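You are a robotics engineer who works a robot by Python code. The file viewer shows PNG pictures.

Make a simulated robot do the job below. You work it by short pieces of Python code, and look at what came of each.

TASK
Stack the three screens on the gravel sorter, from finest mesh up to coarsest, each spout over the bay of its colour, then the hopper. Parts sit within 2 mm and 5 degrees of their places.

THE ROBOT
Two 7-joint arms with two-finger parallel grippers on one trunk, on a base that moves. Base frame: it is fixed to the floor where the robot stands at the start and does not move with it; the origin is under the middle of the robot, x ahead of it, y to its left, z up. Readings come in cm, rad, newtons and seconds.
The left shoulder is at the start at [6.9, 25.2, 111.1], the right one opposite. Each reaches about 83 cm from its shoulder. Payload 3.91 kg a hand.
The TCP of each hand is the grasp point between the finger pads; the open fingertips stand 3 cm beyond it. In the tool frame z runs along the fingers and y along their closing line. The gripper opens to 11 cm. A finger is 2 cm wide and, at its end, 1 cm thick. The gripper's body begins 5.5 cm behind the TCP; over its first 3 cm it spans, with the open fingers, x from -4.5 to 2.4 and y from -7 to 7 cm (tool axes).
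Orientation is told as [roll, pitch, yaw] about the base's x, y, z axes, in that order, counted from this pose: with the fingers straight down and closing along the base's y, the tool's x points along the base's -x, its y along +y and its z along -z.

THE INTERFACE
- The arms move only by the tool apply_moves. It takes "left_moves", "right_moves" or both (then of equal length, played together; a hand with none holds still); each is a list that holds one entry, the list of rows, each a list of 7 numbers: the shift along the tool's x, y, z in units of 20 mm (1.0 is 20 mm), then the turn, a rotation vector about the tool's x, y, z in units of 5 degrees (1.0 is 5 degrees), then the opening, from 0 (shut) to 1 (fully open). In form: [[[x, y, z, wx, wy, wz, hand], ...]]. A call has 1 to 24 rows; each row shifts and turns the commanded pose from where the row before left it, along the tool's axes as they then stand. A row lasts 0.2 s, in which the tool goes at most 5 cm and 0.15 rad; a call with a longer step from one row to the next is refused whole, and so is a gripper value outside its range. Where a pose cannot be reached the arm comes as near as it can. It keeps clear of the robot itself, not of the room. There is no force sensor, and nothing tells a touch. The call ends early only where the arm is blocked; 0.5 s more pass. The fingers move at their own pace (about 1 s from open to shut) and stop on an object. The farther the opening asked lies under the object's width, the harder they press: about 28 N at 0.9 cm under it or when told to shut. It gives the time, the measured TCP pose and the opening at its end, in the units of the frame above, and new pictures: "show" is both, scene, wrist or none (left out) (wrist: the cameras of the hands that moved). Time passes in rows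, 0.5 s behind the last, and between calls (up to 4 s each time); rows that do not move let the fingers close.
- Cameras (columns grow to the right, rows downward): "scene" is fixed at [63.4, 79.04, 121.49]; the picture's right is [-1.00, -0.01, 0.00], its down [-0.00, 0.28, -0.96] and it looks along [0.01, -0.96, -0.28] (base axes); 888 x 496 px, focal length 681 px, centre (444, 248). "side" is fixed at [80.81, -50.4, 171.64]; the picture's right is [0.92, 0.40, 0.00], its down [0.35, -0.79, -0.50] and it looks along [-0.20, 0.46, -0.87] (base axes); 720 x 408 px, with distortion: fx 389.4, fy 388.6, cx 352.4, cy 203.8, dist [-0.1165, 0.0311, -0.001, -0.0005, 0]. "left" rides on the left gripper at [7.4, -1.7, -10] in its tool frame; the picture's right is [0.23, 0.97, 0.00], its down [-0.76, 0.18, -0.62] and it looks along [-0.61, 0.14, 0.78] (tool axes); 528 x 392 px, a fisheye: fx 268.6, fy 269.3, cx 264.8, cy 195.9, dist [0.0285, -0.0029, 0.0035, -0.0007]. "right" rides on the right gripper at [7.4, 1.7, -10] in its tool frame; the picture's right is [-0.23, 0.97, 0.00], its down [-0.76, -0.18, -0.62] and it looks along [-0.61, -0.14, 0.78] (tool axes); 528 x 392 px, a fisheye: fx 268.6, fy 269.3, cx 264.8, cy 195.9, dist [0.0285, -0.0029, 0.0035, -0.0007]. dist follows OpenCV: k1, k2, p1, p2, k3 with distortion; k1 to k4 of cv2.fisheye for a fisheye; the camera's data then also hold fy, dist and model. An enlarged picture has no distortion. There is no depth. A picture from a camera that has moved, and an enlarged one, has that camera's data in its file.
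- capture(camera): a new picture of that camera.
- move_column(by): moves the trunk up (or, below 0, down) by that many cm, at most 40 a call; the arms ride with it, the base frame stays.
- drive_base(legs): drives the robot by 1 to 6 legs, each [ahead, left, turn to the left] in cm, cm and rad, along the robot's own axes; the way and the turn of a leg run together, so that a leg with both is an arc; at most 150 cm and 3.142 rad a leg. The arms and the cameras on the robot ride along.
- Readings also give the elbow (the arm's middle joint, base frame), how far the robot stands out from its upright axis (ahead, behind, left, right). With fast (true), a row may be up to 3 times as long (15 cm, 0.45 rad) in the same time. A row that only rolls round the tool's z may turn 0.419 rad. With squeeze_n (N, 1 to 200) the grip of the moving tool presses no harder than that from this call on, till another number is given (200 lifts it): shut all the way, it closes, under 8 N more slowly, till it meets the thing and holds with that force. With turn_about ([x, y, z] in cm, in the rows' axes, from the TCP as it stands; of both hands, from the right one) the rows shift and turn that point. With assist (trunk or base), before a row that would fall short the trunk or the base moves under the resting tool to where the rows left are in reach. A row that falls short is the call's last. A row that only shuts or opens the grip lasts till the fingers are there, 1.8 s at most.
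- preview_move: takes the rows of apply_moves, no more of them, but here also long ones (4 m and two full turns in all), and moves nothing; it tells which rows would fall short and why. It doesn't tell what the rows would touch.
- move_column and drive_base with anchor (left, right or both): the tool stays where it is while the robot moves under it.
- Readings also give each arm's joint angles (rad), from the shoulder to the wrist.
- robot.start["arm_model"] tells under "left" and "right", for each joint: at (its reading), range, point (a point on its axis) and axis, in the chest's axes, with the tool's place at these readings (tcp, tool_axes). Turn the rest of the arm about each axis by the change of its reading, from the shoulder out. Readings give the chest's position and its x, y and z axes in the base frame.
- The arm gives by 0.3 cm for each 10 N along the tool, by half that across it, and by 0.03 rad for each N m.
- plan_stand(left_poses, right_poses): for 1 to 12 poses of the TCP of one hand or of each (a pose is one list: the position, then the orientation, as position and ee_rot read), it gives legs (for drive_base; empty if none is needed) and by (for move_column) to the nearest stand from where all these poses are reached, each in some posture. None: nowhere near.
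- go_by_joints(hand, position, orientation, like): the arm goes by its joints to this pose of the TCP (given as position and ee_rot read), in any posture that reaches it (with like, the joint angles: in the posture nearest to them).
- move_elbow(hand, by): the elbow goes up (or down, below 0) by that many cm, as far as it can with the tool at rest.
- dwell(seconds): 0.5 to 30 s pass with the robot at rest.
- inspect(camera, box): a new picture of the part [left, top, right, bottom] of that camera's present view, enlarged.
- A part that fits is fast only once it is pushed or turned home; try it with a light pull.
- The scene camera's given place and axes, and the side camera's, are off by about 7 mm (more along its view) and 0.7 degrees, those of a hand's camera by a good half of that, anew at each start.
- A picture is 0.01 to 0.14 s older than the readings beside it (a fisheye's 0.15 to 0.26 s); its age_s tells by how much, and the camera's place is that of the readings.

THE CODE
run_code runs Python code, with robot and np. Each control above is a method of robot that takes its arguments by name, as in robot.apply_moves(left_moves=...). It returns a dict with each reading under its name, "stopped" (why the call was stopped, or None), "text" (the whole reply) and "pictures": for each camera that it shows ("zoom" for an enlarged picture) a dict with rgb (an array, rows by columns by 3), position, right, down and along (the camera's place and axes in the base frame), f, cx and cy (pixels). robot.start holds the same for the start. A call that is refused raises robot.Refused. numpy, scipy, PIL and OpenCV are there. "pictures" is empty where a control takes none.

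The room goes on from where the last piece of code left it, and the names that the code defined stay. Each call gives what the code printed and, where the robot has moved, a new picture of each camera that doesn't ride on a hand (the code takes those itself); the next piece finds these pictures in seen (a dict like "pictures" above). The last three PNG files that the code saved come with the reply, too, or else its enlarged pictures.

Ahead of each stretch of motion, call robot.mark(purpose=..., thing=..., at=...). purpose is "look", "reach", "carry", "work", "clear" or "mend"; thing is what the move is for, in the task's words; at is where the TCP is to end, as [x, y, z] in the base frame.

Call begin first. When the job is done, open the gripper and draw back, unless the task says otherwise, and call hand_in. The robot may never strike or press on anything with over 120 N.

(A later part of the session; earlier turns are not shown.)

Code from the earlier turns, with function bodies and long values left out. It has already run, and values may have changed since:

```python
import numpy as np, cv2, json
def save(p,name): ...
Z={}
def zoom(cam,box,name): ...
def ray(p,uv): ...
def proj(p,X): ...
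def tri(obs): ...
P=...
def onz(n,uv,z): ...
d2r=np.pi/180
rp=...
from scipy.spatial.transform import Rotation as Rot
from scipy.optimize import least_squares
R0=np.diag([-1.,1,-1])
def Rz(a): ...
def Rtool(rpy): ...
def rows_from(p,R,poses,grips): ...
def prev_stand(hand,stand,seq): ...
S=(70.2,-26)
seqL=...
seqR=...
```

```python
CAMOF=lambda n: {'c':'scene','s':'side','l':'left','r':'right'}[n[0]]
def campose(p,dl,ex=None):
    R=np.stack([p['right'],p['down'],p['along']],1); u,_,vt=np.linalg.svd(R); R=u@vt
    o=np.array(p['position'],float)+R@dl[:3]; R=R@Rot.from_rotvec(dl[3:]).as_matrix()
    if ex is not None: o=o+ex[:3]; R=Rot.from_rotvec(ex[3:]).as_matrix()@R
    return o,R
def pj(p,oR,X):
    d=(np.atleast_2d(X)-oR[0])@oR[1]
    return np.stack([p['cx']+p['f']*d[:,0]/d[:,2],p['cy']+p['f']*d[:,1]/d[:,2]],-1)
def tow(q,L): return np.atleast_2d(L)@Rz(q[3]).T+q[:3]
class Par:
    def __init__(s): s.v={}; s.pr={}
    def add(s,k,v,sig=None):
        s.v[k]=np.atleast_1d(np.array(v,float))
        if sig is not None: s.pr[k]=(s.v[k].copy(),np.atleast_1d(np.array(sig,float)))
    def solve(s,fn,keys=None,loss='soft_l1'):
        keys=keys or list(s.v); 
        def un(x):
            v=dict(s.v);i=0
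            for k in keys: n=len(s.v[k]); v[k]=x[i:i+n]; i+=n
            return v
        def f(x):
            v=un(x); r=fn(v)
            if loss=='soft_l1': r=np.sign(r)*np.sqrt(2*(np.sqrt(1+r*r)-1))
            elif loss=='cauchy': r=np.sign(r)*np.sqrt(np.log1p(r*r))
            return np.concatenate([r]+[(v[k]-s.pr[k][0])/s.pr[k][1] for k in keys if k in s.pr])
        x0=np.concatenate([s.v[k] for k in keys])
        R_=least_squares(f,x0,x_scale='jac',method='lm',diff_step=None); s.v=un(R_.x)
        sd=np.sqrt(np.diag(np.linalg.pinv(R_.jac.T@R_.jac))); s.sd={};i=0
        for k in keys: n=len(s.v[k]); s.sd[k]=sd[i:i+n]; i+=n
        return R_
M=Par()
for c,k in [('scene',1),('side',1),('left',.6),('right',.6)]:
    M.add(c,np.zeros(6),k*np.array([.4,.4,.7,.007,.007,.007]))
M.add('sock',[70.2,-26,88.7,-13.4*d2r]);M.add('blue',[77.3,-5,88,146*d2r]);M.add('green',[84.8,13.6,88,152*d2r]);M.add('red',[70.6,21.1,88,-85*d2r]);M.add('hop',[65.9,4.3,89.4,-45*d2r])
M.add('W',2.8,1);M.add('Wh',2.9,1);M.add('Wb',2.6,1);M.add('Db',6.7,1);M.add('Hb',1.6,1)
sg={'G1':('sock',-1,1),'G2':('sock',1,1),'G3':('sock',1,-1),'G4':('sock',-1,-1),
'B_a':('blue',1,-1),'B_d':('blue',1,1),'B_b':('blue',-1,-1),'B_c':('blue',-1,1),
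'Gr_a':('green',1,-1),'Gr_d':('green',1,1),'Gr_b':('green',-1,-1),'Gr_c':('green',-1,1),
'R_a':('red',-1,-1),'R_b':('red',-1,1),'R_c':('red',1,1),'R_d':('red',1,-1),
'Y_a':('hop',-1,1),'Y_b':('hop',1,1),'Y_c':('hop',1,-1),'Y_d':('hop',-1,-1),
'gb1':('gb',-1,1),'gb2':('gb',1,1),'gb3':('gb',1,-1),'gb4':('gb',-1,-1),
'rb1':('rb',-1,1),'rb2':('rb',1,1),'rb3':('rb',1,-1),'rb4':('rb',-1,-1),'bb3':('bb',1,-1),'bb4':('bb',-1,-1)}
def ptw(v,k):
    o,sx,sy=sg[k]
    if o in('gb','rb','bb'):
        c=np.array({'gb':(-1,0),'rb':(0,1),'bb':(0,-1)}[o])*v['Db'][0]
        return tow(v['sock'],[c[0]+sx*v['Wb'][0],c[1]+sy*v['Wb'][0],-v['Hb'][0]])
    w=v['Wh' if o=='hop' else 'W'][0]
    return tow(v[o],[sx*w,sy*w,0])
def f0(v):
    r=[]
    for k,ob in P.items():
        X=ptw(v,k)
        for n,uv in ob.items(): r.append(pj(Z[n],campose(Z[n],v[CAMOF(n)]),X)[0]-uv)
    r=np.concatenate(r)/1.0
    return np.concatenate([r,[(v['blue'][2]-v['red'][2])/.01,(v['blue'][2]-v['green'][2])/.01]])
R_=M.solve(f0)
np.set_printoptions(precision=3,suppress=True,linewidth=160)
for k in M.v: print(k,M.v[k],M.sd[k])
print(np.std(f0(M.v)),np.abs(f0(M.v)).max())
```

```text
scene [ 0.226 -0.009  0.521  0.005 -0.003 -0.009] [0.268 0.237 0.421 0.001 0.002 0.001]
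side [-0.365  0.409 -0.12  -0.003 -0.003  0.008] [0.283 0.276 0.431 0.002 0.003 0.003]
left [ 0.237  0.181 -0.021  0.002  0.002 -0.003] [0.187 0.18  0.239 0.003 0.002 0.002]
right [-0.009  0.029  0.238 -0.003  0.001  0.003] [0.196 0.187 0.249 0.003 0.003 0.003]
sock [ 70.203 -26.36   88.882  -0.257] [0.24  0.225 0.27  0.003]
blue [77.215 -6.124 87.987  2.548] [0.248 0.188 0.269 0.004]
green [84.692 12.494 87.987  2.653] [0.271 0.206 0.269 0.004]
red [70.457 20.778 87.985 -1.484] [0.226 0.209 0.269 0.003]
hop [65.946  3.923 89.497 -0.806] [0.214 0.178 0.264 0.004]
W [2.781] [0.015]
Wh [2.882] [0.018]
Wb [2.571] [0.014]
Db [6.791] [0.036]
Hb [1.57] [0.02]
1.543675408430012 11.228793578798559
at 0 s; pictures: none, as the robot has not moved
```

```python
from scipy.spatial import ConvexHull
from scipy.ndimage import map_coordinates, gaussian_filter
for k,v in dict(Wi=2.5,H=2.9,Wf=2.38,Hf=.6,Whi=2.6,Hh=1.1,Hp0=3.95,Hp=4.3,Wp=2.8,Hs=3.8,Wsi=2.5).items(): M.add(k,v,.5)
def box(x0,x1,y0,y1,z0,z1): return np.array([[x,y,z] for x in(x0,x1) for y in(y0,y1) for z in(z0,z1)])
def sq(w,z,c=(0,0)):
    p=[np.array([c[0]+a*w,c[1]+b*w,z]) for a,b in[(1,1),(-1,1),(-1,-1),(1,-1)]]; return [(p[i],p[(i+1)%4]) for i in range(4)]
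def vert(w,z0,z1,c=(0,0)): return [(np.array([c[0]+a*w,c[1]+b*w,z0]),np.array([c[0]+a*w,c[1]+b*w,z1])) for a,b in[(1,1),(-1,1),(-1,-1),(1,-1)]]
def walls(w,wi,z0,z1,c=(0,0)): return [b+[c[0],c[1],0] for b in[box(wi,w,-w,w,z0,z1),box(-w,-wi,-w,w,z0,z1),box(-w,w,wi,w,z0,z1),box(-w,w,-w,-wi,z0,z1)]]
def kind(o): return 'sock' if o.startswith('sock') else 'hop' if o.startswith('hop') else 'scr'
def edges(o,v):
    g=lambda k:v[k][0]; K=kind(o)
    if K=='scr': E=sq(g('W'),0)+sq(g('Wi'),0)+vert(g('W'),0,-g('H'))+sq(g('W'),-g('H'))+vert(g('Wf'),-g('H'),-g('H')-g('Hf'))+sq(g('Wf'),-g('H')-g('Hf'))
    elif K=='hop': E=sq(g('Wh'),0)+sq(g('Whi'),0)+vert(g('Wh'),0,-g('Hh'))+sq(g('Wp'),-g('Hp0'))+sq(g('Wp'),-g('Hp'))+vert(g('Wp'),-g('Hp0'),-g('Hp'))+vert(g('Wf'),-g('Hp'),-g('Hp')-g('Hf'))+sq(g('Wf'),-g('Hp')-g('Hf'))
    else:
        E=sq(g('W'),0)+sq(g('Wsi'),0)+vert(g('W'),0,-1.5)
        for c in[(-1,0),(0,1),(0,-1)]:
            c=np.array(c)*g('Db'); E+=sq(g('Wb'),-g('Hb'),c)+vert(g('Wb'),-g('Hb'),-g('Hb')-1.5,c)
    return np.array(E)
def solids(o,v):
    g=lambda k:v[k][0]; K=kind(o); w=g('W')
    if K=='scr':
        sp=np.array([[x,y,z] for y in(-1.35,1.35) for x,z in[(w,-1.1),(w,-2.8),(w+3,-2.5),(w+3,-3.55)]])
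        return walls(w,g('Wi'),-g('H'),0)+[box(-w,w,-w,w,-g('H'),-g('H')+.3),box(-g('Wf'),g('Wf'),-g('Wf'),g('Wf'),-g('H')-g('Hf'),-g('H')),sp]
    if K=='hop':
        wh=g('Wh'); fr=np.array([[a*ww,b*ww,z] for ww,z in[(wh,-g('Hh')),(1.4,-g('Hp0'))] for a in(-1,1) for b in(-1,1)])
        return walls(wh,g('Whi'),-g('Hh'),0)+[fr,box(-g('Wp'),g('Wp'),-g('Wp'),g('Wp'),-g('Hp'),-g('Hp0')),box(-g('Wf'),g('Wf'),-g('Wf'),g('Wf'),-g('Hp')-g('Hf'),-g('Hp'))]
    S_=walls(w,g('Wsi'),-g('Hs'),0)+[box(-w,w,-w,w,-g('Hs'),-1.2),box(3.1,6.2,-2.2,2.2,-3.8,-0.7)]
    for c in[(-1,0),(0,1),(0,-1)]: S_+=walls(g('Wb'),g('Wb')-.25,-g('Hs'),-g('Hb'),np.array(c)*g('Db'))
    return S_
def poseR(q): 
    R=Rz(q[3])
    if len(q)>4: R=Rot.from_rotvec([q[4],q[5],0]).as_matrix()@R
    return R
def tow(q,L): return np.atleast_2d(L)@poseR(q).T+q[:3]
def occluded(o,X,hulls,eps=0.02):
    occ=np.zeros(len(X),bool); D=o-X
    for eq in hulls:
        a=X@eq[:,:3].T+eq[:,3]+eps; b=D@eq[:,:3].T
        with np.errstate(all='ignore'): t=-a/b
        lo=np.max(np.where(b<0,t,0),1); hi=np.min(np.where(b>0,t,1),1)
        occ|=(np.maximum(lo,0)<np.minimum(hi,1))&~np.any((b==0)&(a>0),1)
    return occ
VIEW={}  # name -> dict(objs=[fit objects], occ=[other occluding objects], mask=poly list, ex=key)
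def cam_of(n,v):
    ex=VIEW[n].get('ex'); return campose(Z[n],v[CAMOF(n)],v[ex] if ex else None)
def samples(n,v,step=7):
    p=Z[n]; oR=cam_of(n,v); V=VIEW[n]; h,w=p['rgb'].shape[:2]
    hulls=[ConvexHull(tow(v[o],s)).equations for o in V['objs']+V.get('occ',[]) for s in solids(o,v)]+[ConvexHull(s).equations for s in V.get('extra',[])]
    out=[]
    for o in V['objs']:
        E=edges(o,v)
        for i,(a,b) in enumerate(E):
            if i in V.get('skip',{}).get(o,[]): continue
            A,B=tow(v[o],[a,b]); 
            if min((A-oR[0])@oR[1][:,2],(B-oR[0])@oR[1][:,2])<1: continue
            ua,ub=pj(p,oR,[A,B]); L=np.linalg.norm(ub-ua)
            if L<8: continue
            m=int(np.clip(L/step,2,16)); t=0.08+0.84*(np.arange(m)+.5)/m; X=A+t[:,None]*(B-A); uv=pj(p,oR,X)
            ok=~occluded(oR[0],X,hulls)&(uv[:,0]>5)&(uv[:,0]<w-5)&(uv[:,1]>5)&(uv[:,1]<h-5)
            for poly in V.get('mask',[]): ok&=np.array([cv2.pointPolygonTest(np.array(poly,np.float32),(float(x),float(y)),False)<0 for x,y in uv])
            d=(ub-ua)/L
            for tt,u in zip(t[ok],uv[ok]): out.append((o,i,tt,u,np.array([-d[1],d[0]])))
    return out
def match(n,v,rad=5,thr=2.5):
    p=Z[n]
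    if 'g' not in p: p['g']=np.stack([gaussian_filter(255*(p['rgb'][...,c]/255.)**0.8,0.7) for c in range(3)])
    s=np.arange(-rad-1,rad+1.01,.25); out=[]
    for o,i,t,u,nr in samples(n,v):
        tg=np.array([nr[1],-nr[0]]); pts=u+s[:,None,None]*nr+np.arange(-2,3)[None,:,None]*tg
        pr=np.stack([map_coordinates(p['g'][c],[pts[...,1]-.5,pts[...,0]-.5],order=1,mode='nearest').mean(1) for c in range(3)],1)
        g=np.linalg.norm(pr[8:]-pr[:-8],axis=1)/2; ss=s[4:-4]
        k=np.argmax(g*np.exp(-.5*(ss/(rad*0.9))**2))
        while 0<k<len(g)-1 and max(g[k-1],g[k+1])>g[k]: k+=1 if g[k+1]>g[k-1] else -1
        if k==0 or k==len(g)-1 or g[k]<thr: continue
        de=g[k-1]-2*g[k]+g[k+1]; off=ss[k]+(.25*.5*(g[k-1]-g[k+1])/de if de<0 else 0)
        out.append((o,i,t,u+off*nr,nr))
    res={}
    for o in set(x[0] for x in out):
        xs=[x for x in out if x[0]==o]; res[o]=tuple(np.array([x[j] for x in xs]) for j in(1,2,3,4))
    return res
def eres(v,MT,sig=1.0):
    r=[];Ec={}
    for n,mt in MT.items():
        oR=cam_of(n,v)
        for o,(i,t,u,nr) in mt.items():
            K=kind(o)
            if K not in Ec: Ec[K]=edges(o,v)
            E=Ec[K]; L=E[i,0]+t[:,None]*(E[i,1]-E[i,0])
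            r.append(((pj(Z[n],oR,tow(v[o],L))-u)*nr).sum(1)/sig)
    return np.concatenate(r)
def overlay(n,v=None,mt=None,sc=1.5,gam=0.7):
    v=v or M.v; im=(255*(Z[n]['rgb']/255.)**gam).astype(np.uint8); im=cv2.resize(im,None,fx=sc,fy=sc,interpolation=cv2.INTER_CUBIC)
    for o,i,t,u,nr in samples(n,v):
        tg=np.array([nr[1],-nr[0]])*1.5; a=((u-tg)*sc-.5)*16; b=((u+tg)*sc-.5)*16
        cv2.line(im,tuple(a.astype(int)),tuple(b.astype(int)),(255,0,255),1,cv2.LINE_AA,4)
    return im
def fit(views,keys=None,rads=(8,5,3,2.5),extra=None,verbose=True):
    for rad in rads:
        MT={n:match(n,M.v,rad) for n in views}
        M.solve(lambda v: np.concatenate([eres(v,MT)]+([extra(v)] if extra else [])),keys,loss='cauchy')
    if verbose:
        for n in views:
            if MT[n]: r=eres(M.v,{n:MT[n]}); print(n,{o:len(x[0]) for o,x in MT[n].items()},'med %.2f rms %.2f'%(np.median(abs(r)),r.std()))
    return MT
VIEW.update(c_green=dict(objs=['green']),c_blueyel=dict(objs=['blue','hop']),c_red=dict(objs=['red']),c_yel=dict(objs=['hop']),c_sock=dict(objs=['sock']),c_base=dict(objs=['sock']),
 s_red=dict(objs=['red']),s_green=dict(objs=['green']),s_blue=dict(objs=['blue']),s_yel=dict(objs=['hop']),s_base=dict(objs=['sock']),
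 r_base=dict(objs=['sock'],mask=[[(0,425),(528,343),(528,528),(0,528)]]),l_base=dict(objs=['sock'],mask=[[(240,470),(330,390),(400,385),(528,280),(528,528),(240,528)]]),l_parts=dict(objs=['red','hop']))
save(np.vstack([overlay('c_green',sc=1),overlay('c_yel',sc=1)]),'a.png');save(np.vstack([overlay('c_red',sc=1),overlay('c_sock',sc=1)]),'b.png')
```

```text
at 0 s; pictures: a.png, b.png
```

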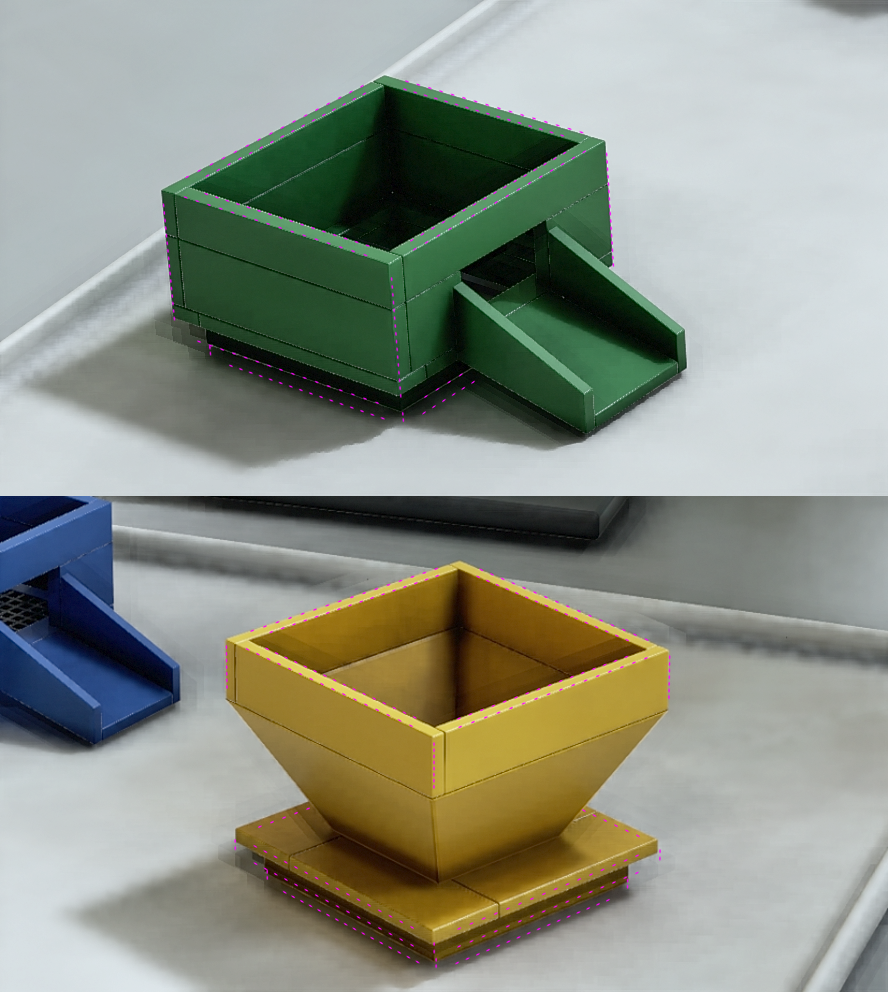

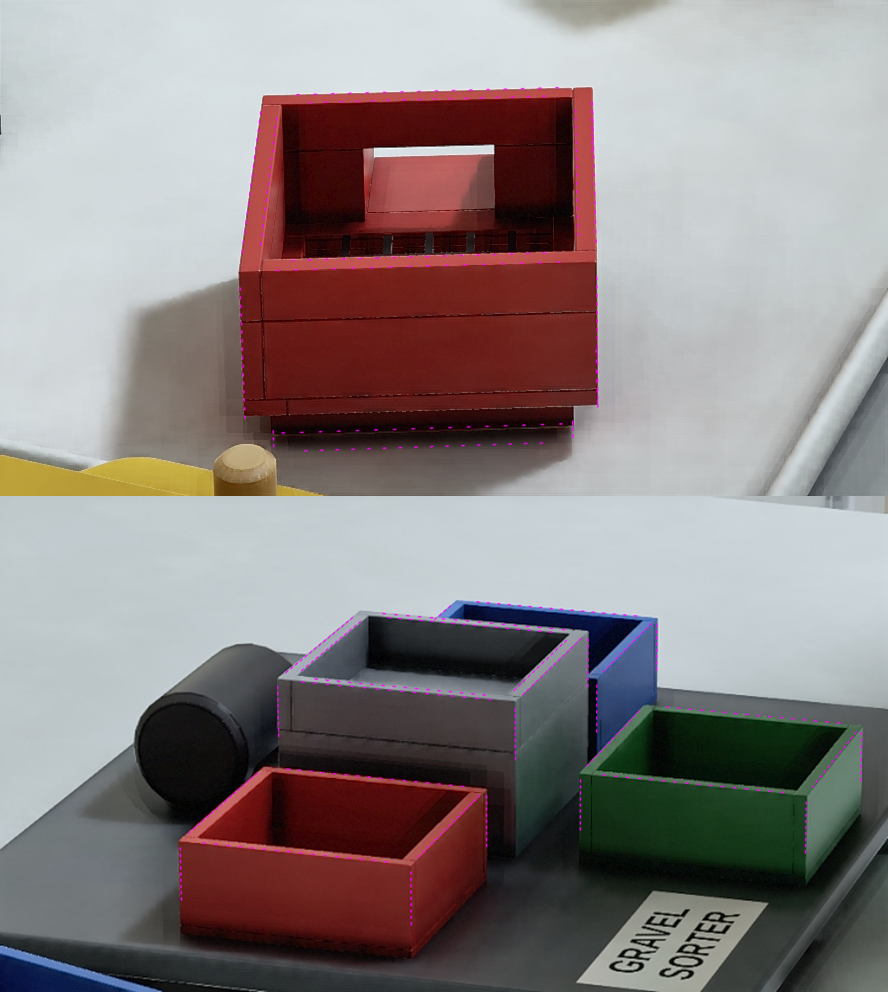

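```python
for k,v in dict(H=2.55,Hf=.7,Hp0=3.8,Hp=4.1,Wi=2.48,Wsi=2.48,Wf=2.4).items(): M.add(k,v,.3)
same=lambda v: np.array([(v['blue'][2]-v['red'][2])/.01,(v['blue'][2]-v['green'][2])/.01])
V0=list(VIEW)
import time;t0=time.time()
MT=fit(V0,extra=same,rads=(6,4,3,2.5)); print(time.time()-t0)
for k in M.v: print(k,M.v[k],M.sd[k])
save(np.vstack([overlay('c_green',sc=1),overlay('c_yel',sc=1)]),'a.png');save(np.vstack([overlay('c_red',sc=1),overlay('c_sock',sc=1)]),'b.png')
save(np.vstack([np.hstack([overlay('s_blue',sc=1),overlay('s_base',sc=1)]),np.hstack([overlay('s_yel',sc=1),overlay('s_red',sc=1)])]),'c.png')
```

```text
c_green {'green': 218} med 0.33 rms 0.43
c_blueyel {'blue': 209, 'hop': 263} med 0.27 rms 0.45
c_red {'red': 214} med 0.25 rms 0.47
c_yel {'hop': 270} med 0.26 rms 0.53
c_sock {'sock': 347} med 0.16 rms 0.28
c_base {'sock': 277} med 0.20 rms 0.34
s_red {'red': 174} med 0.23 rms 0.56
s_green {'green': 197} med 0.34 rms 0.48
s_blue {'blue': 178} med 0.25 rms 0.37
s_yel {'hop': 190} med 0.21 rms 0.50
s_base {'sock': 301} med 0.14 rms 0.19
r_base {'sock': 251} med 0.22 rms 0.35
l_base {'sock': 254} med 0.19 rms 0.26
l_parts {'red': 121, 'hop': 164} med 0.18 rms 0.42
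19.042296171188354
scene [ 0.125 -0.062  0.521  0.005 -0.003 -0.01 ] [0.247 0.218 0.396 0.    0.002 0.001]
side [-0.497  0.411 -0.126 -0.004 -0.     0.006] [0.232 0.224 0.402 0.001 0.001 0.002]
left [ 0.26   0.176  0.041  0.002  0.001 -0.006] [0.177 0.158 0.215 0.001 0.001 0.002]
right [-0.006  0.045  0.235 -0.004  0.     0.002] [0.184 0.166 0.223 0.002 0.002 0.002]
sock [ 70.316 -26.399  88.91   -0.256] [0.219 0.208 0.244 0.002]
blue [77.313 -6.125 88.002  2.543] [0.229 0.175 0.246 0.002]
green [84.79  12.504 87.991  2.647] [0.251 0.191 0.246 0.002]
red [70.548 20.758 88.002 -1.485] [0.21  0.196 0.247 0.002]
hop [66.055  3.877 89.503 -0.81 ] [0.197 0.166 0.242 0.002]
W [2.788] [0.013]
Wh [2.886] [0.014]
Wb [2.596] [0.012]
Db [6.793] [0.032]
Hb [1.596] [0.008]
Wi [2.449] [0.012]
H [2.584] [0.013]
Wf [2.401] [0.012]
Hf [0.59] [0.005]
Whi [2.601] [0.013]
Hh [1.1] [0.5]
Hp0 [3.802] [0.018]
Hp [4.087] [0.02]
Wp [2.782] [0.014]
Hs [3.8] [0.5]
Wsi [2.448] [0.012]
at 0 s; pictures: a.png, b.png, c.png
```

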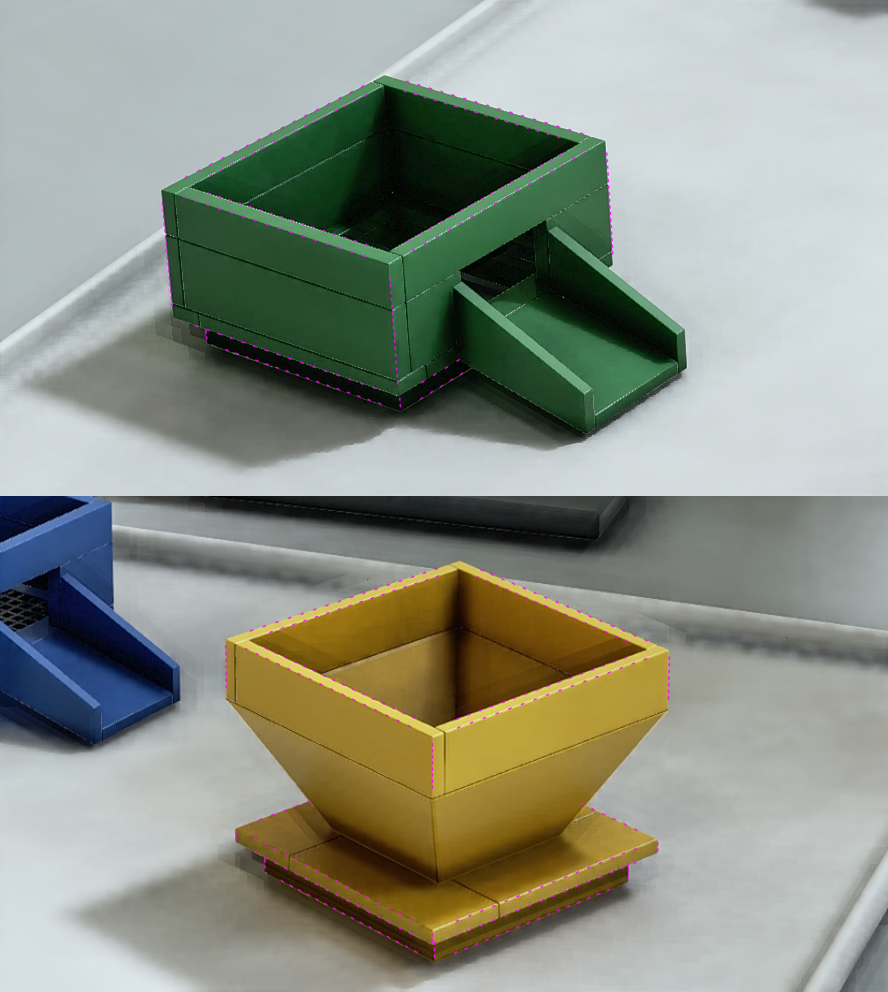

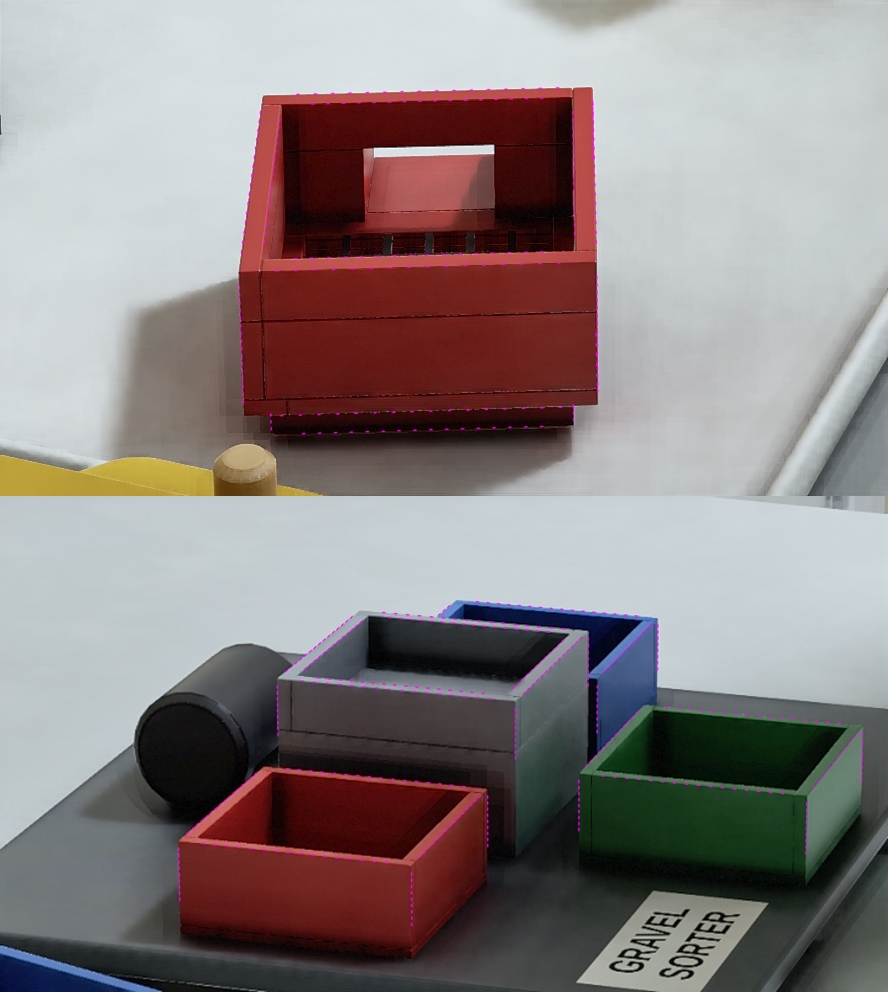

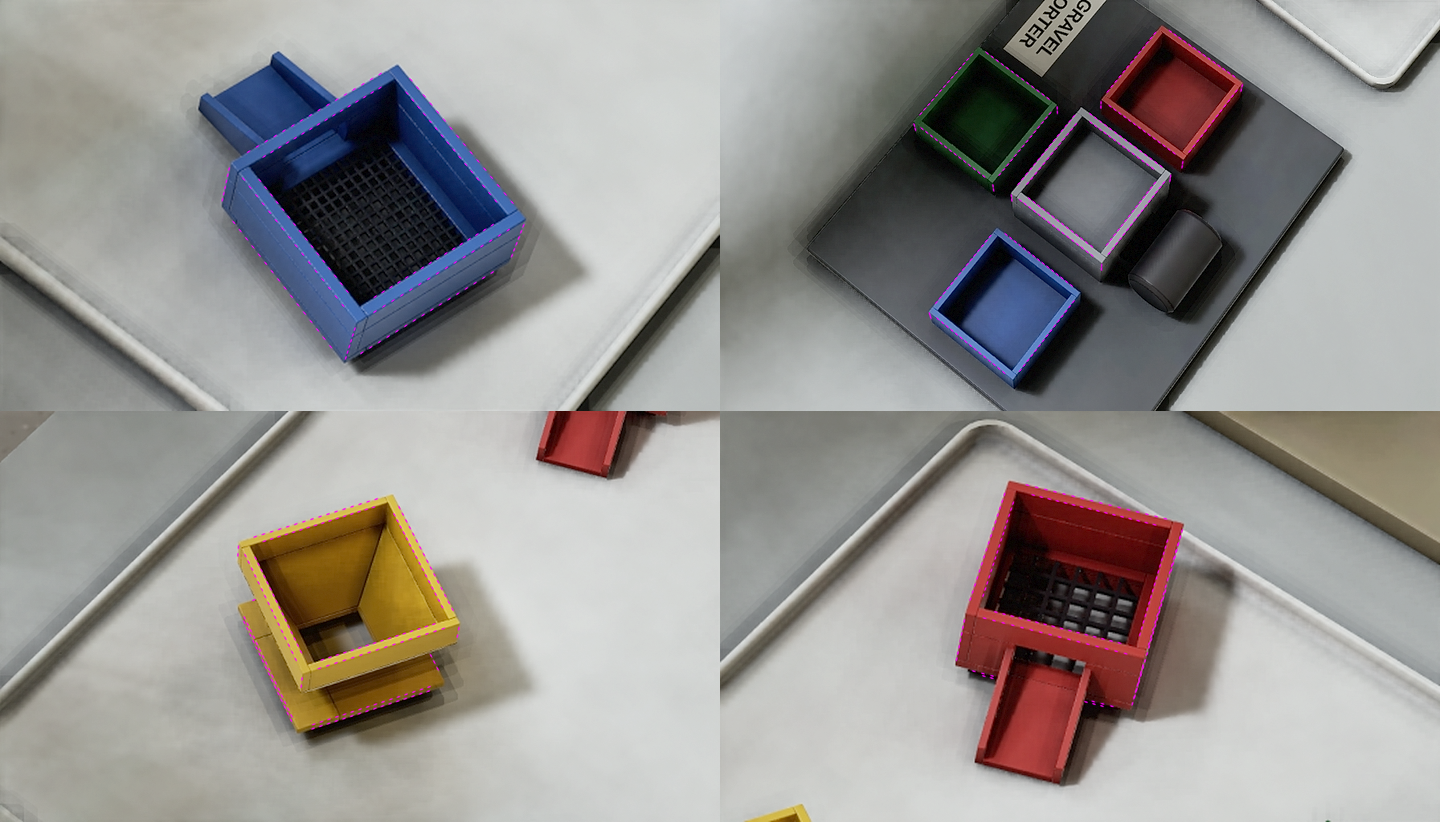

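```python
def fish(p,X,oR=None):
    oR=oR or campose(p,np.zeros(6)); d=(np.atleast_2d(X)-oR[0])@oR[1]; r=np.hypot(d[:,0],d[:,1]); th=np.arctan2(r,d[:,2]); k=p['dist']
    td=th*(1+k[0]*th**2+k[1]*th**4+k[2]*th**6+k[3]*th**8)
    return np.stack([p['cx']+p['f']*td*d[:,0]/r,p['cy']+p['fy']*td*d[:,1]/r],-1)
ims=[]
cands=[(22,-12,-0.35),(20,-16,-0.3),(18,-20,-0.2),(19,-17,-0.1),(21,-13,-0.15),(22,-8,-0.15)]
for st in cands:
    im=Z['h0_right']['rgb'].copy()
    X=tow(M.v['sock'],box(-2.8,2.8,-2.8,2.8,-1,12)); Xb=(X-[st[0],st[1],0])@Rz(st[2])
    h=cv2.convexHull(fish(Z['h0_right'],Xb).astype(np.int32)); cv2.polylines(im,[h],True,(255,0,255),1); cv2.putText(im,str(st),(60,30),0,.6,(255,255,0),2); ims.append(im)
    rh=np.array([st[0],st[1],0])+Rz(st[2])@[39,-18.7,116]; sh=np.array([st[0],st[1],0])+Rz(st[2])@[6.9,25.2,0]
    print(st,'table dist',round(46.1-(st[0]*.954-st[1]*.299),1),'right tcp',rh.round(1),'dist to sock',np.hypot(*(rh[:2]-M.v['sock'][:2])).round(1),{o:np.hypot(*(sh[:2]-M.v[o][:2])).round(1) for o in['sock','blue','red','green','hop']})
    print('  ',prev_stand('left',st,seqL))
save(np.vstack([np.hstack(ims[:3]),np.hstack(ims[3:])]),'a.png')
```

```text
(22, -12, -0.35) table dist 21.5 right tcp [ 52.2 -42.9 116. ] dist to sock 24.5 {'sock': np.float64(48.8), 'blue': np.float64(43.1), 'red': np.float64(35.3), 'green': np.float64(47.8), 'hop': np.float64(29.4)}
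   every row is in reach
(20, -16, -0.3) table dist 22.2 right tcp [ 51.7 -45.4 116. ] dist to sock 26.6 {'sock': np.float64(48.7), 'blue': np.float64(44.9), 'red': np.float64(39.4), 'green': np.float64(51.2), 'hop': np.float64(32.1)}
   every row is in reach
(18, -20, -0.2) table dist 22.9 right tcp [ 52.5 -46.1 116. ] dist to sock 26.5 {'sock': np.float64(50.3), 'blue': np.float64(48.5), 'red': np.float64(44.3), 'green': np.float64(55.8), 'hop': np.float64(36.3)}
   every row is in reach
(19, -17, -0.1) table dist 22.9 right tcp [ 55.9 -39.5 116. ] dist to sock 19.5 {'sock': np.float64(53.9), 'blue': np.float64(50.8), 'red': np.float64(44.2), 'green': np.float64(56.6), 'hop': np.float64(37.8)}
   every row is in reach
(21, -13, -0.15) table dist 22.2 right tcp [ 56.8 -37.3 116. ] dist to sock 17.4 {'sock': np.float64(53.8), 'blue': np.float64(48.8), 'red': np.float64(40.2), 'green': np.float64(53.2), 'hop': np.float64(35.2)}
   every row is in reach
(22, -8, -0.15) table dist 22.7 right tcp [ 57.8 -32.3 116. ] dist to sock 13.9 {'sock': np.float64(56.7), 'blue': np.float64(49.8), 'red': np.float64(38.3), 'green': np.float64(52.3), 'hop': np.float64(35.6)}
   every row is in reach
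at 0 s; pictures: scene, side, a.png
```

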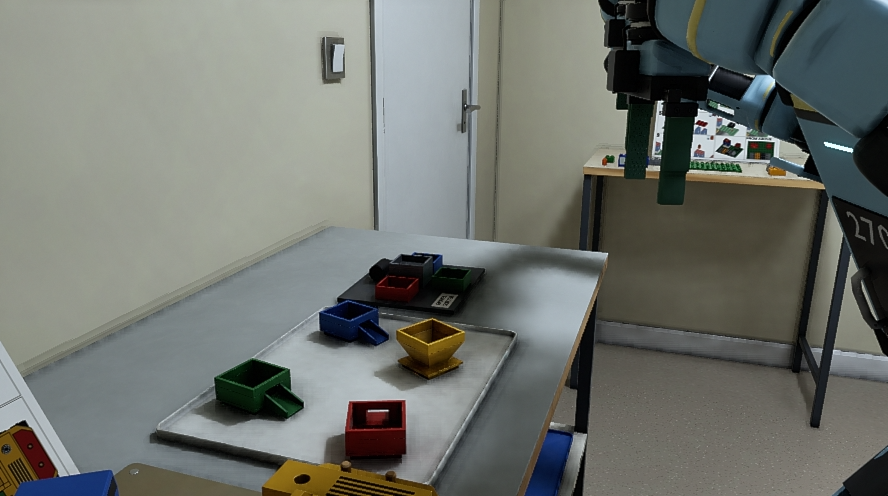

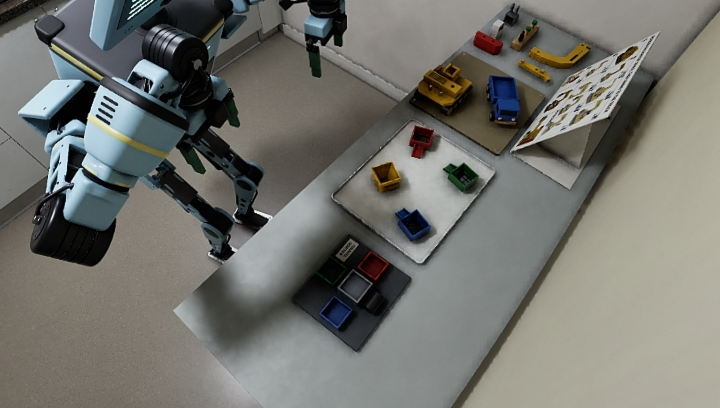

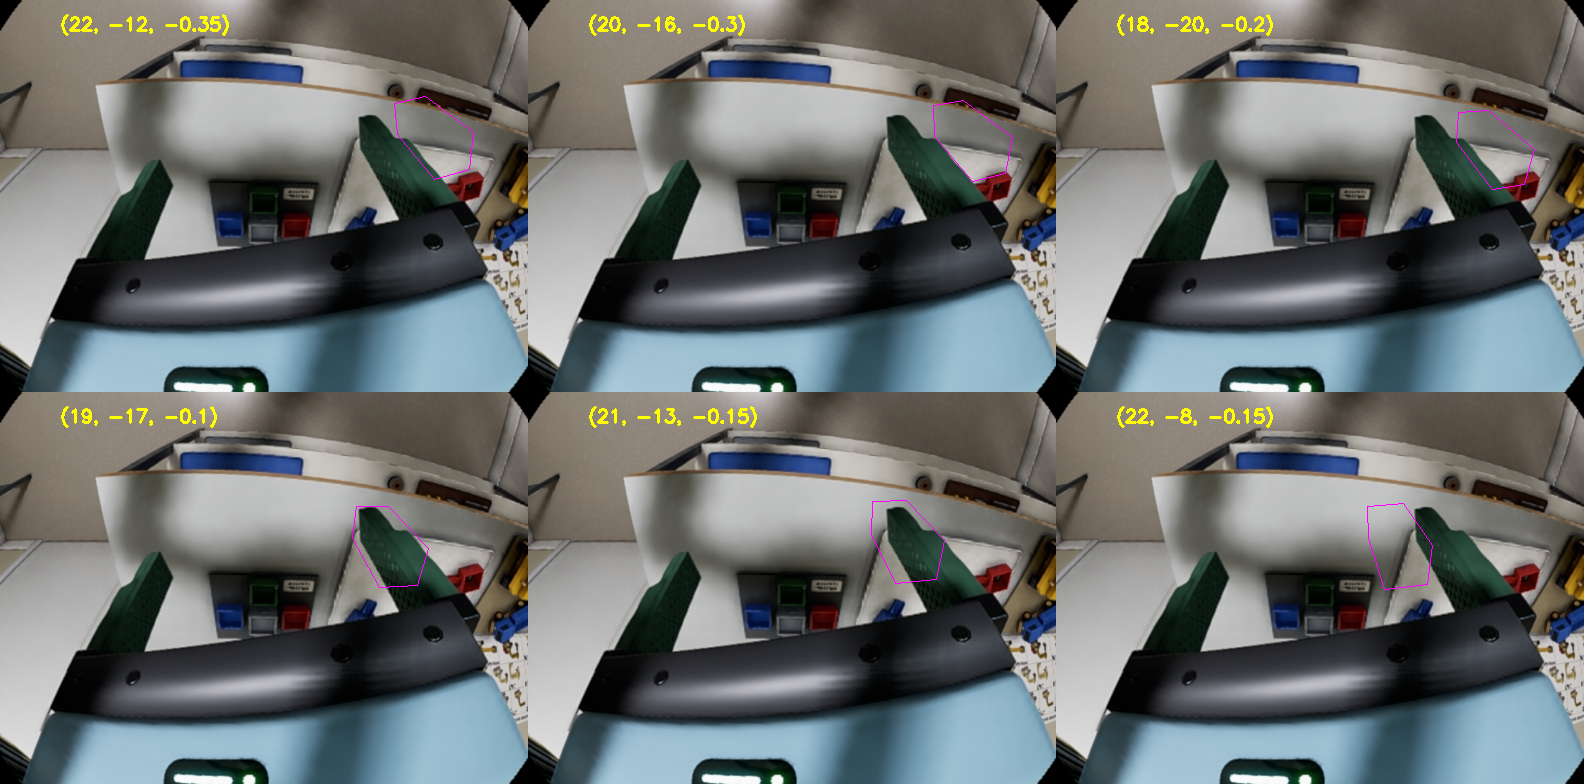

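```python
robot.mark(purpose='reach',thing='blue screen (finest mesh)',at=[68.2,-15.1,111.8])
r=robot.drive_base(legs=[[22.3,-12.8,-0.32]]); print(r['text']); last=r
ims=[]
for c in ['left','right']:
    p=robot.capture(camera=c)['pictures'][c]; Z['h1_'+c]=p; ims.append(p['rgb'])
save(np.hstack(ims),'a.png')
```

```text
t: 6.4
left_position: [64.45, -9.29, 111.8]
left_ee_rot: [0.001, 0.0, -0.265]
left_grip_width: 11.01
left_joint angles: [2.243, 0.606, -1.169, 1.812, -1.299, 2.011, -1.845]
left_elbow: [60.98, 18.11, 116.92]
right_position: [48.98, -41.23, 115.81]
right_ee_rot: [0.002, 0.0, -0.264]
right_grip_width: 11.01
right_joint angles: [2.391, 0.723, -1.169, 1.97, 2.068, -2.011, 1.41]
right_elbow: [35.67, -64.89, 120.36]
trunk travel left (down, up): [-37.5, 13.9]
robot x, y, heading: [16.52, -13.03, -0.263]
stands out: [50.0, 30.0, 49.3, 52.5]
chest position: [21.21, -14.39, 112.1]
chest axes: [[0.8447, -0.2278, -0.4843], [0.2604, 0.9655, 0.0], [0.4676, -0.1261, 0.8749]]
stopped in leg 1: the robot was blocked (the scanner: something stands in the base's way); the commanded pose is now the measured one
at 6 s; pictures: scene, side, a.png
```

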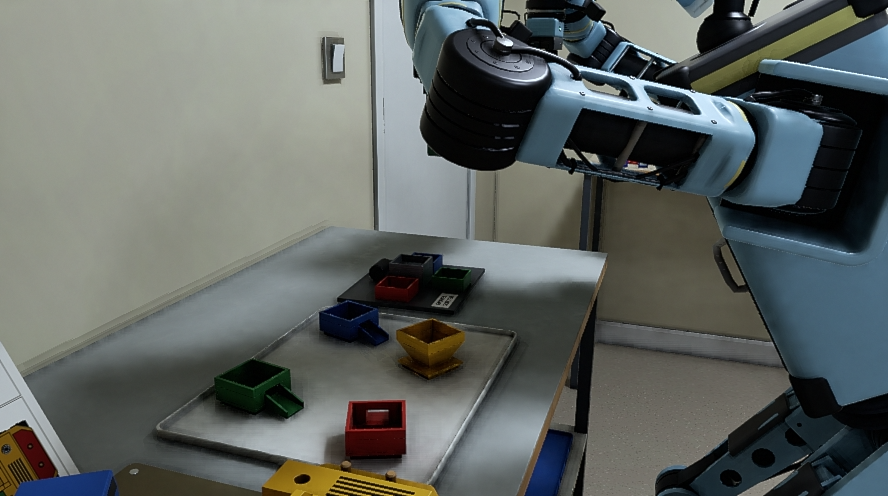

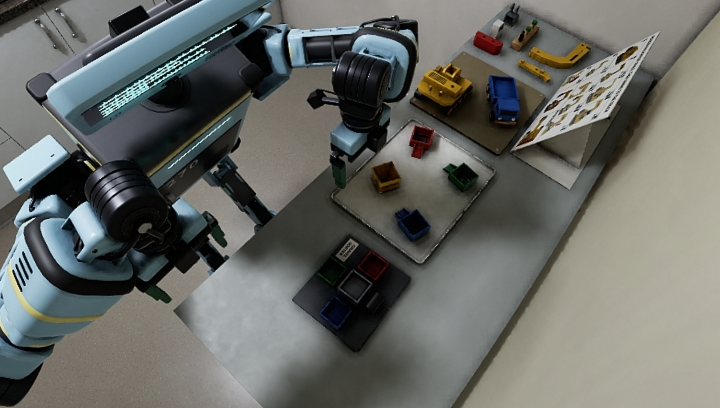

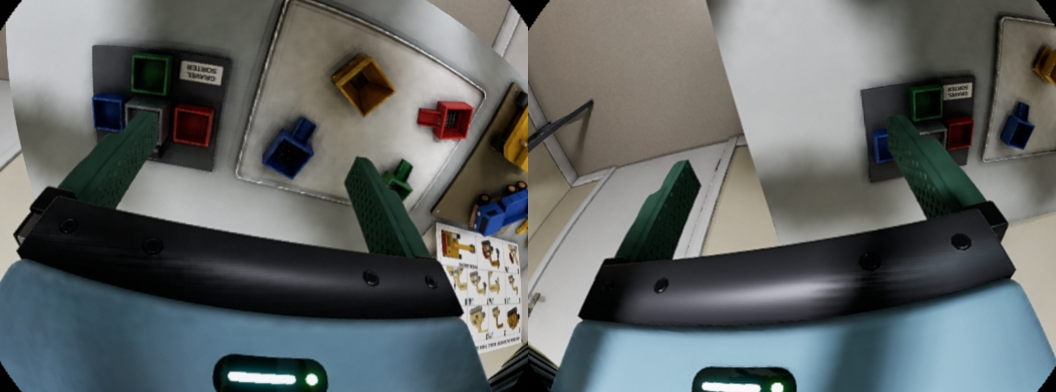

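```python
def prev(hand,seq):
    p=np.array(last[hand+'_position']);R=Rtool(last[hand+'_ee_rot'])
    poses=[(np.array(q[:3]),Rz(q[3]*d2r)@R0) for q in seq]
    try: return robot.preview_move(**{hand+'_moves':[rows_from(p,R,poses,[1]*len(poses))]})['text']
    except robot.Refused as e: return 'REF '+str(e)
S=(70.3,-26.4)
seqL=[(77.3,-6,96,-34),(77.3,-6,88.9,-34),(77.3,-6,96,-34),(*S,96,75.3),(*S,92.4,75.3),(*S,100,75.3),(70.6,20.8,96,94.8),(70.6,20.8,88.9,94.8),(70.6,20.8,98,94.8),(70.4,-2,100,175),(*S,99,255.3),(*S,95,255.3),(*S,102,255.3),(84.8,12.5,96,152),(84.8,12.5,88.9,152),(84.8,12.5,100,152),(*S,101,165.3),(*S,97.6,165.3),(*S,104,165.3),(66,3.9,98,133.6),(66,3.9,91,133.6),(66,3.9,102,133.6),(*S,105,165.3),(*S,101,165.3)]
print(prev('left',seqL))
def zoomq(cam,box,name):
    z=robot.inspect(camera=cam,box=[int(b) for b in box]); p=z['pictures']['zoom']; Z[name]=p; return p
zoomq('left',[85,50,225,175],'l1_sock');zoomq('left',[250,105,330,185],'l1_blue');zoomq('left',[322,45,402,125],'l1_hop');zoomq('left',[410,85,485,160],'l1_red')
zoomq('right',[335,75,460,180],'r1_sock');zoomq('right',[460,90,520,160],'r1_blue')
for n,o in [('l1_sock','sock'),('l1_blue','blue'),('l1_hop','hop'),('l1_red','red'),('r1_sock','sock'),('r1_blue','blue')]: VIEW[n]=dict(objs=[o])
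ov=[overlay(n,sc=1) for n in ['l1_sock','l1_blue','l1_hop','l1_red','r1_sock','r1_blue']]
save(np.vstack([np.hstack(ov[:3]),np.hstack(ov[3:])]),'a.png')
print(Z['l1_sock']['position'],Z['l1_blue']['position'],Z['h1_left']['position'])
```

```text
every row is in reach
[ 56.9   -9.09 121.91] [ 56.9   -9.09 121.91] [ 56.9   -9.09 121.91]
at 6 s; pictures: scene, side, a.png
```

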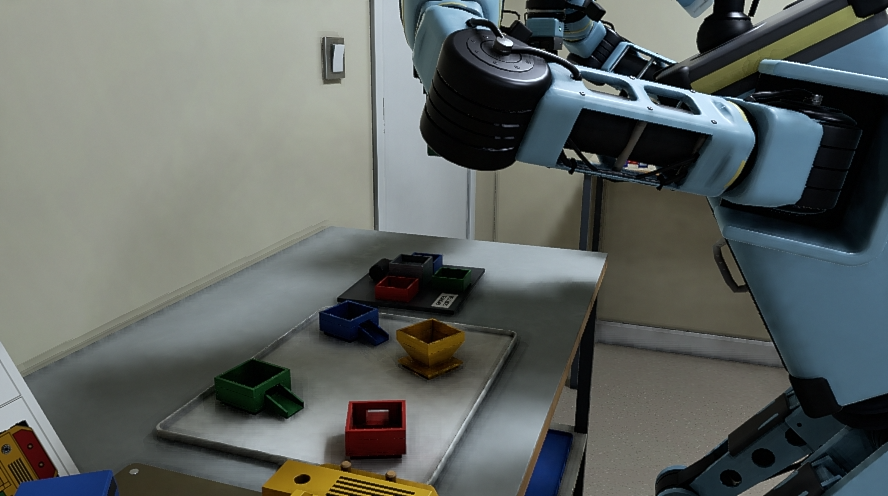

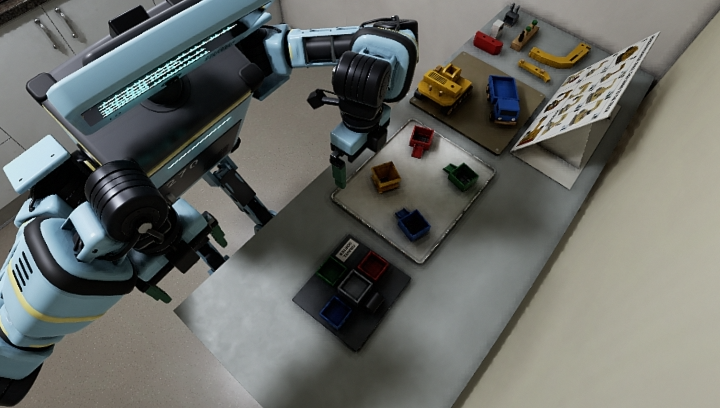

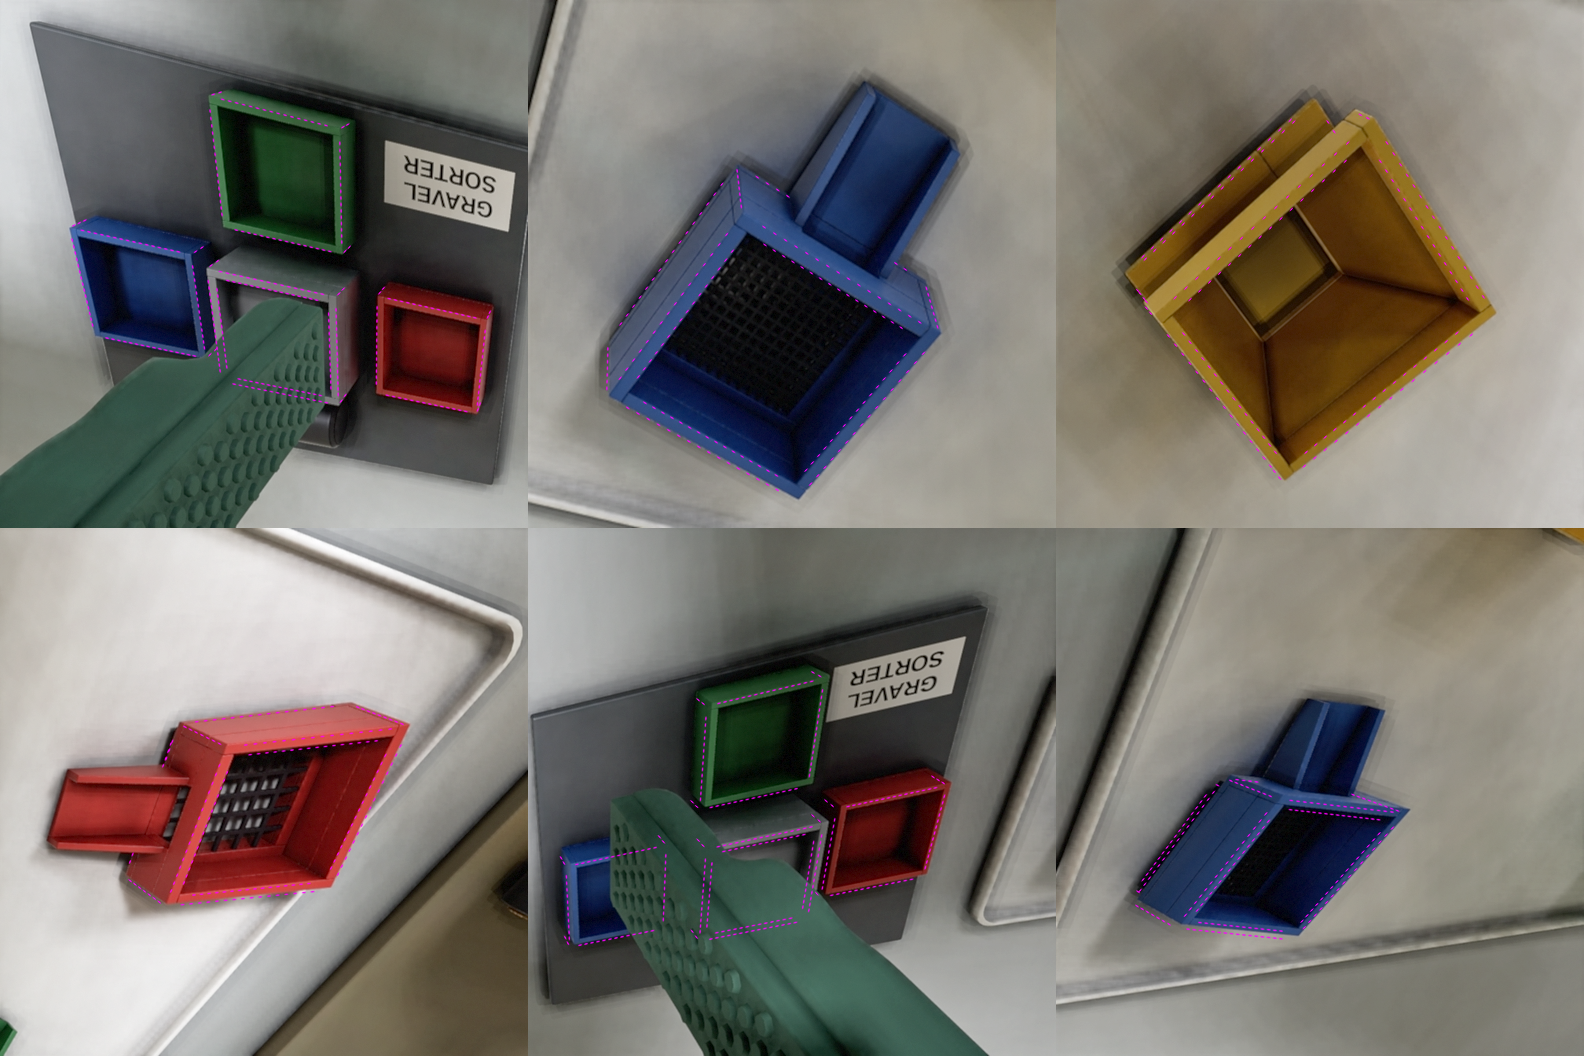

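```python
EXS=[.05,.05,.05,.0012,.0012,.0012]
def addex(k): M.add(k,np.zeros(6),EXS)
for k,ns in dict(eL0=['l_base','l_parts'],eR0=['r_base'],eL1=['l1_sock','l1_blue','l1_hop','l1_red'],eR1=['r1_sock','r1_blue']).items():
    addex(k)
    for n in ns: VIEW[n]['ex']=k
VIEW['l1_sock']['mask']=[[(0,480),(110,375),(200,345),(245,295),(328,295),(330,420),(250,528),(0,528)]]
VIEW['r1_sock']['mask']=[[(78,265),(150,255),(200,320),(270,330),(470,528),(165,528),(78,370)]]
M.pr['Db']=(np.array([6.8]),np.array([.004])); M.pr['Wb']=(np.array([2.6]),np.array([.004]))
V1=V0+['l1_sock','l1_blue','l1_hop','l1_red','r1_sock','r1_blue']
fit(['l1_sock','l1_blue','l1_hop','l1_red','r1_sock','r1_blue'],keys=['eL1','eR1'],rads=(7,5,3),verbose=False)
MT=fit(V1,extra=same,rads=(3,2.5))
for k in M.v: print(k,M.v[k],M.sd[k])

CMD={'p':np.array(last['left_position']),'R':Rtool(last['left_ee_rot']),'g':1.0}
def yawR(a): return Rz(a)@R0
def send(poses,grips,**kw):
    global last
    rows=rows_from(CMD['p'],CMD['R'],poses,grips)
    r=robot.apply_moves(left_moves=[rows],**kw); last=r
    CMD.update(p=np.array(poses[-1][0],float),R=poses[-1][1],g=grips[-1])
    print('t',r['t'],'stopped',r['stopped'],'pos',r['left_position'],'rot',r['left_ee_rot'],'w',r['left_grip_width'],'q',r['left_joint angles'])
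    print('meas-cmd',np.array(r['left_position'])-CMD['p'],Rot.from_matrix(Rtool(r['left_ee_rot'])@CMD['R'].T).as_rotvec(),'chest',r['chest position'])
    if r['stopped']: print(r['text'])
    return r
def ease(n):
    t=np.arange(1,n+1)/n; v=np.minimum(1,np.minimum((np.arange(n)+1)/2.,(n-np.arange(n))/2.)); return np.cumsum(v)/v.sum()
def line(p,R,n,g=None):
    w=Rot.from_matrix(R@CMD['R'].T).as_rotvec(); g=CMD['g'] if g is None else g
    return [(CMD['p']+s*(np.array(p)-CMD['p']),Rot.from_rotvec(s*w).as_matrix()@CMD['R']) for s in ease(n)],[CMD['g']+s*(g-CMD['g']) for s in ease(n)]
b=M.v['blue']; tgt=[b[0],b[1],93.0]
robot.mark(purpose='reach',thing='blue screen (finest mesh)',at=[float(b[0]),float(b[1]),88.9])
send(*line(tgt,yawR(b[3]-np.pi),8,0.75))
p=robot.capture(camera='left')['pictures']['left']; Z['h2_left']=p; save(p,'a.png')
```

```text
c_green {'green': 218} med 0.32 rms 0.43
c_blueyel {'blue': 209, 'hop': 263} med 0.29 rms 0.45
c_red {'red': 215} med 0.27 rms 0.48
c_yel {'hop': 270} med 0.27 rms 0.54
c_sock {'sock': 347} med 0.15 rms 0.29
c_base {'sock': 277} med 0.20 rms 0.35
s_red {'red': 174} med 0.22 rms 0.57
s_green {'green': 197} med 0.33 rms 0.49
s_blue {'blue': 178} med 0.27 rms 0.38
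s_yel {'hop': 193} med 0.19 rms 0.56
s_base {'sock': 300} med 0.14 rms 0.19
r_base {'sock': 251} med 0.21 rms 0.34
l_base {'sock': 254} med 0.19 rms 0.27
l_parts {'red': 121, 'hop': 164} med 0.19 rms 0.43
l1_sock {'sock': 265} med 0.24 rms 0.27
l1_blue {'blue': 170} med 0.25 rms 0.58
l1_hop {'hop': 163} med 0.25 rms 0.67
l1_red {'red': 175} med 0.17 rms 0.35
r1_sock {'sock': 187} med 0.17 rms 0.25
r1_blue {'blue': 180} med 0.18 rms 0.24
scene [-0.028  0.11   0.313  0.005 -0.004 -0.01 ] [0.221 0.19  0.168 0.    0.002 0.001]
side [-0.233  0.343 -0.046 -0.004 -0.     0.005] [0.164 0.18  0.179 0.001 0.001 0.001]
left [ 0.365  0.326  0.29   0.004  0.002 -0.005] [0.143 0.146 0.195 0.001 0.001 0.001]
right [-0.013  0.139  0.393 -0.004  0.002  0.002] [0.136 0.148 0.194 0.001 0.001 0.002]
sock [ 70.541 -26.234  88.764  -0.256] [0.14  0.153 0.195 0.002]
blue [77.533 -5.939 87.858  2.545] [0.145 0.16  0.195 0.002]
green [85.003 12.709 87.845  2.648] [0.156 0.169 0.195 0.002]
red [70.743 20.952 87.852 -1.485] [0.16  0.158 0.195 0.002]
hop [66.257  4.058 89.358 -0.808] [0.148 0.152 0.194 0.002]
W [2.791] [0.002]
Wh [2.89] [0.003]
Wb [2.599] [0.002]
Db [6.798] [0.004]
Hb [1.597] [0.003]
Wi [2.45] [0.002]
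H [2.586] [0.003]
Wf [2.402] [0.004]
Hf [0.591] [0.004]
Whi [2.603] [0.003]
Hh [1.1] [0.5]
Hp0 [3.807] [0.004]
Hp [4.091] [0.004]
Wp [2.786] [0.003]
Hs [3.8] [0.5]
Wsi [2.449] [0.004]
eL0 [-0.023  0.013  0.005 -0.001 -0.001  0.001] [0.043 0.042 0.038 0.001 0.001 0.001]
eR0 [-0.002  0.059 -0.026  0.001  0.     0.001] [0.044 0.044 0.045 0.001 0.001 0.001]
eL1 [ 0.033 -0.004  0.     0.001  0.001 -0.   ] [0.043 0.041 0.038 0.001 0.001 0.001]
eR1 [-0.006 -0.062  0.025 -0.001 -0.    -0.001] [0.044 0.044 0.045 0.001 0.001 0.001]
t 8.6 stopped None pos [77.53, -6.0, 92.91] rot [-0.002, -0.001, -0.596] w 8.28 q [2.07, 0.679, -1.536, 1.524, -1.576, 1.6, -2.628]
meas-cmd [-0.003 -0.061 -0.09 ] [-0.002  0.     0.001] chest [21.21, -14.39, 112.12]
at 9 s; pictures: scene, side, a.png
```

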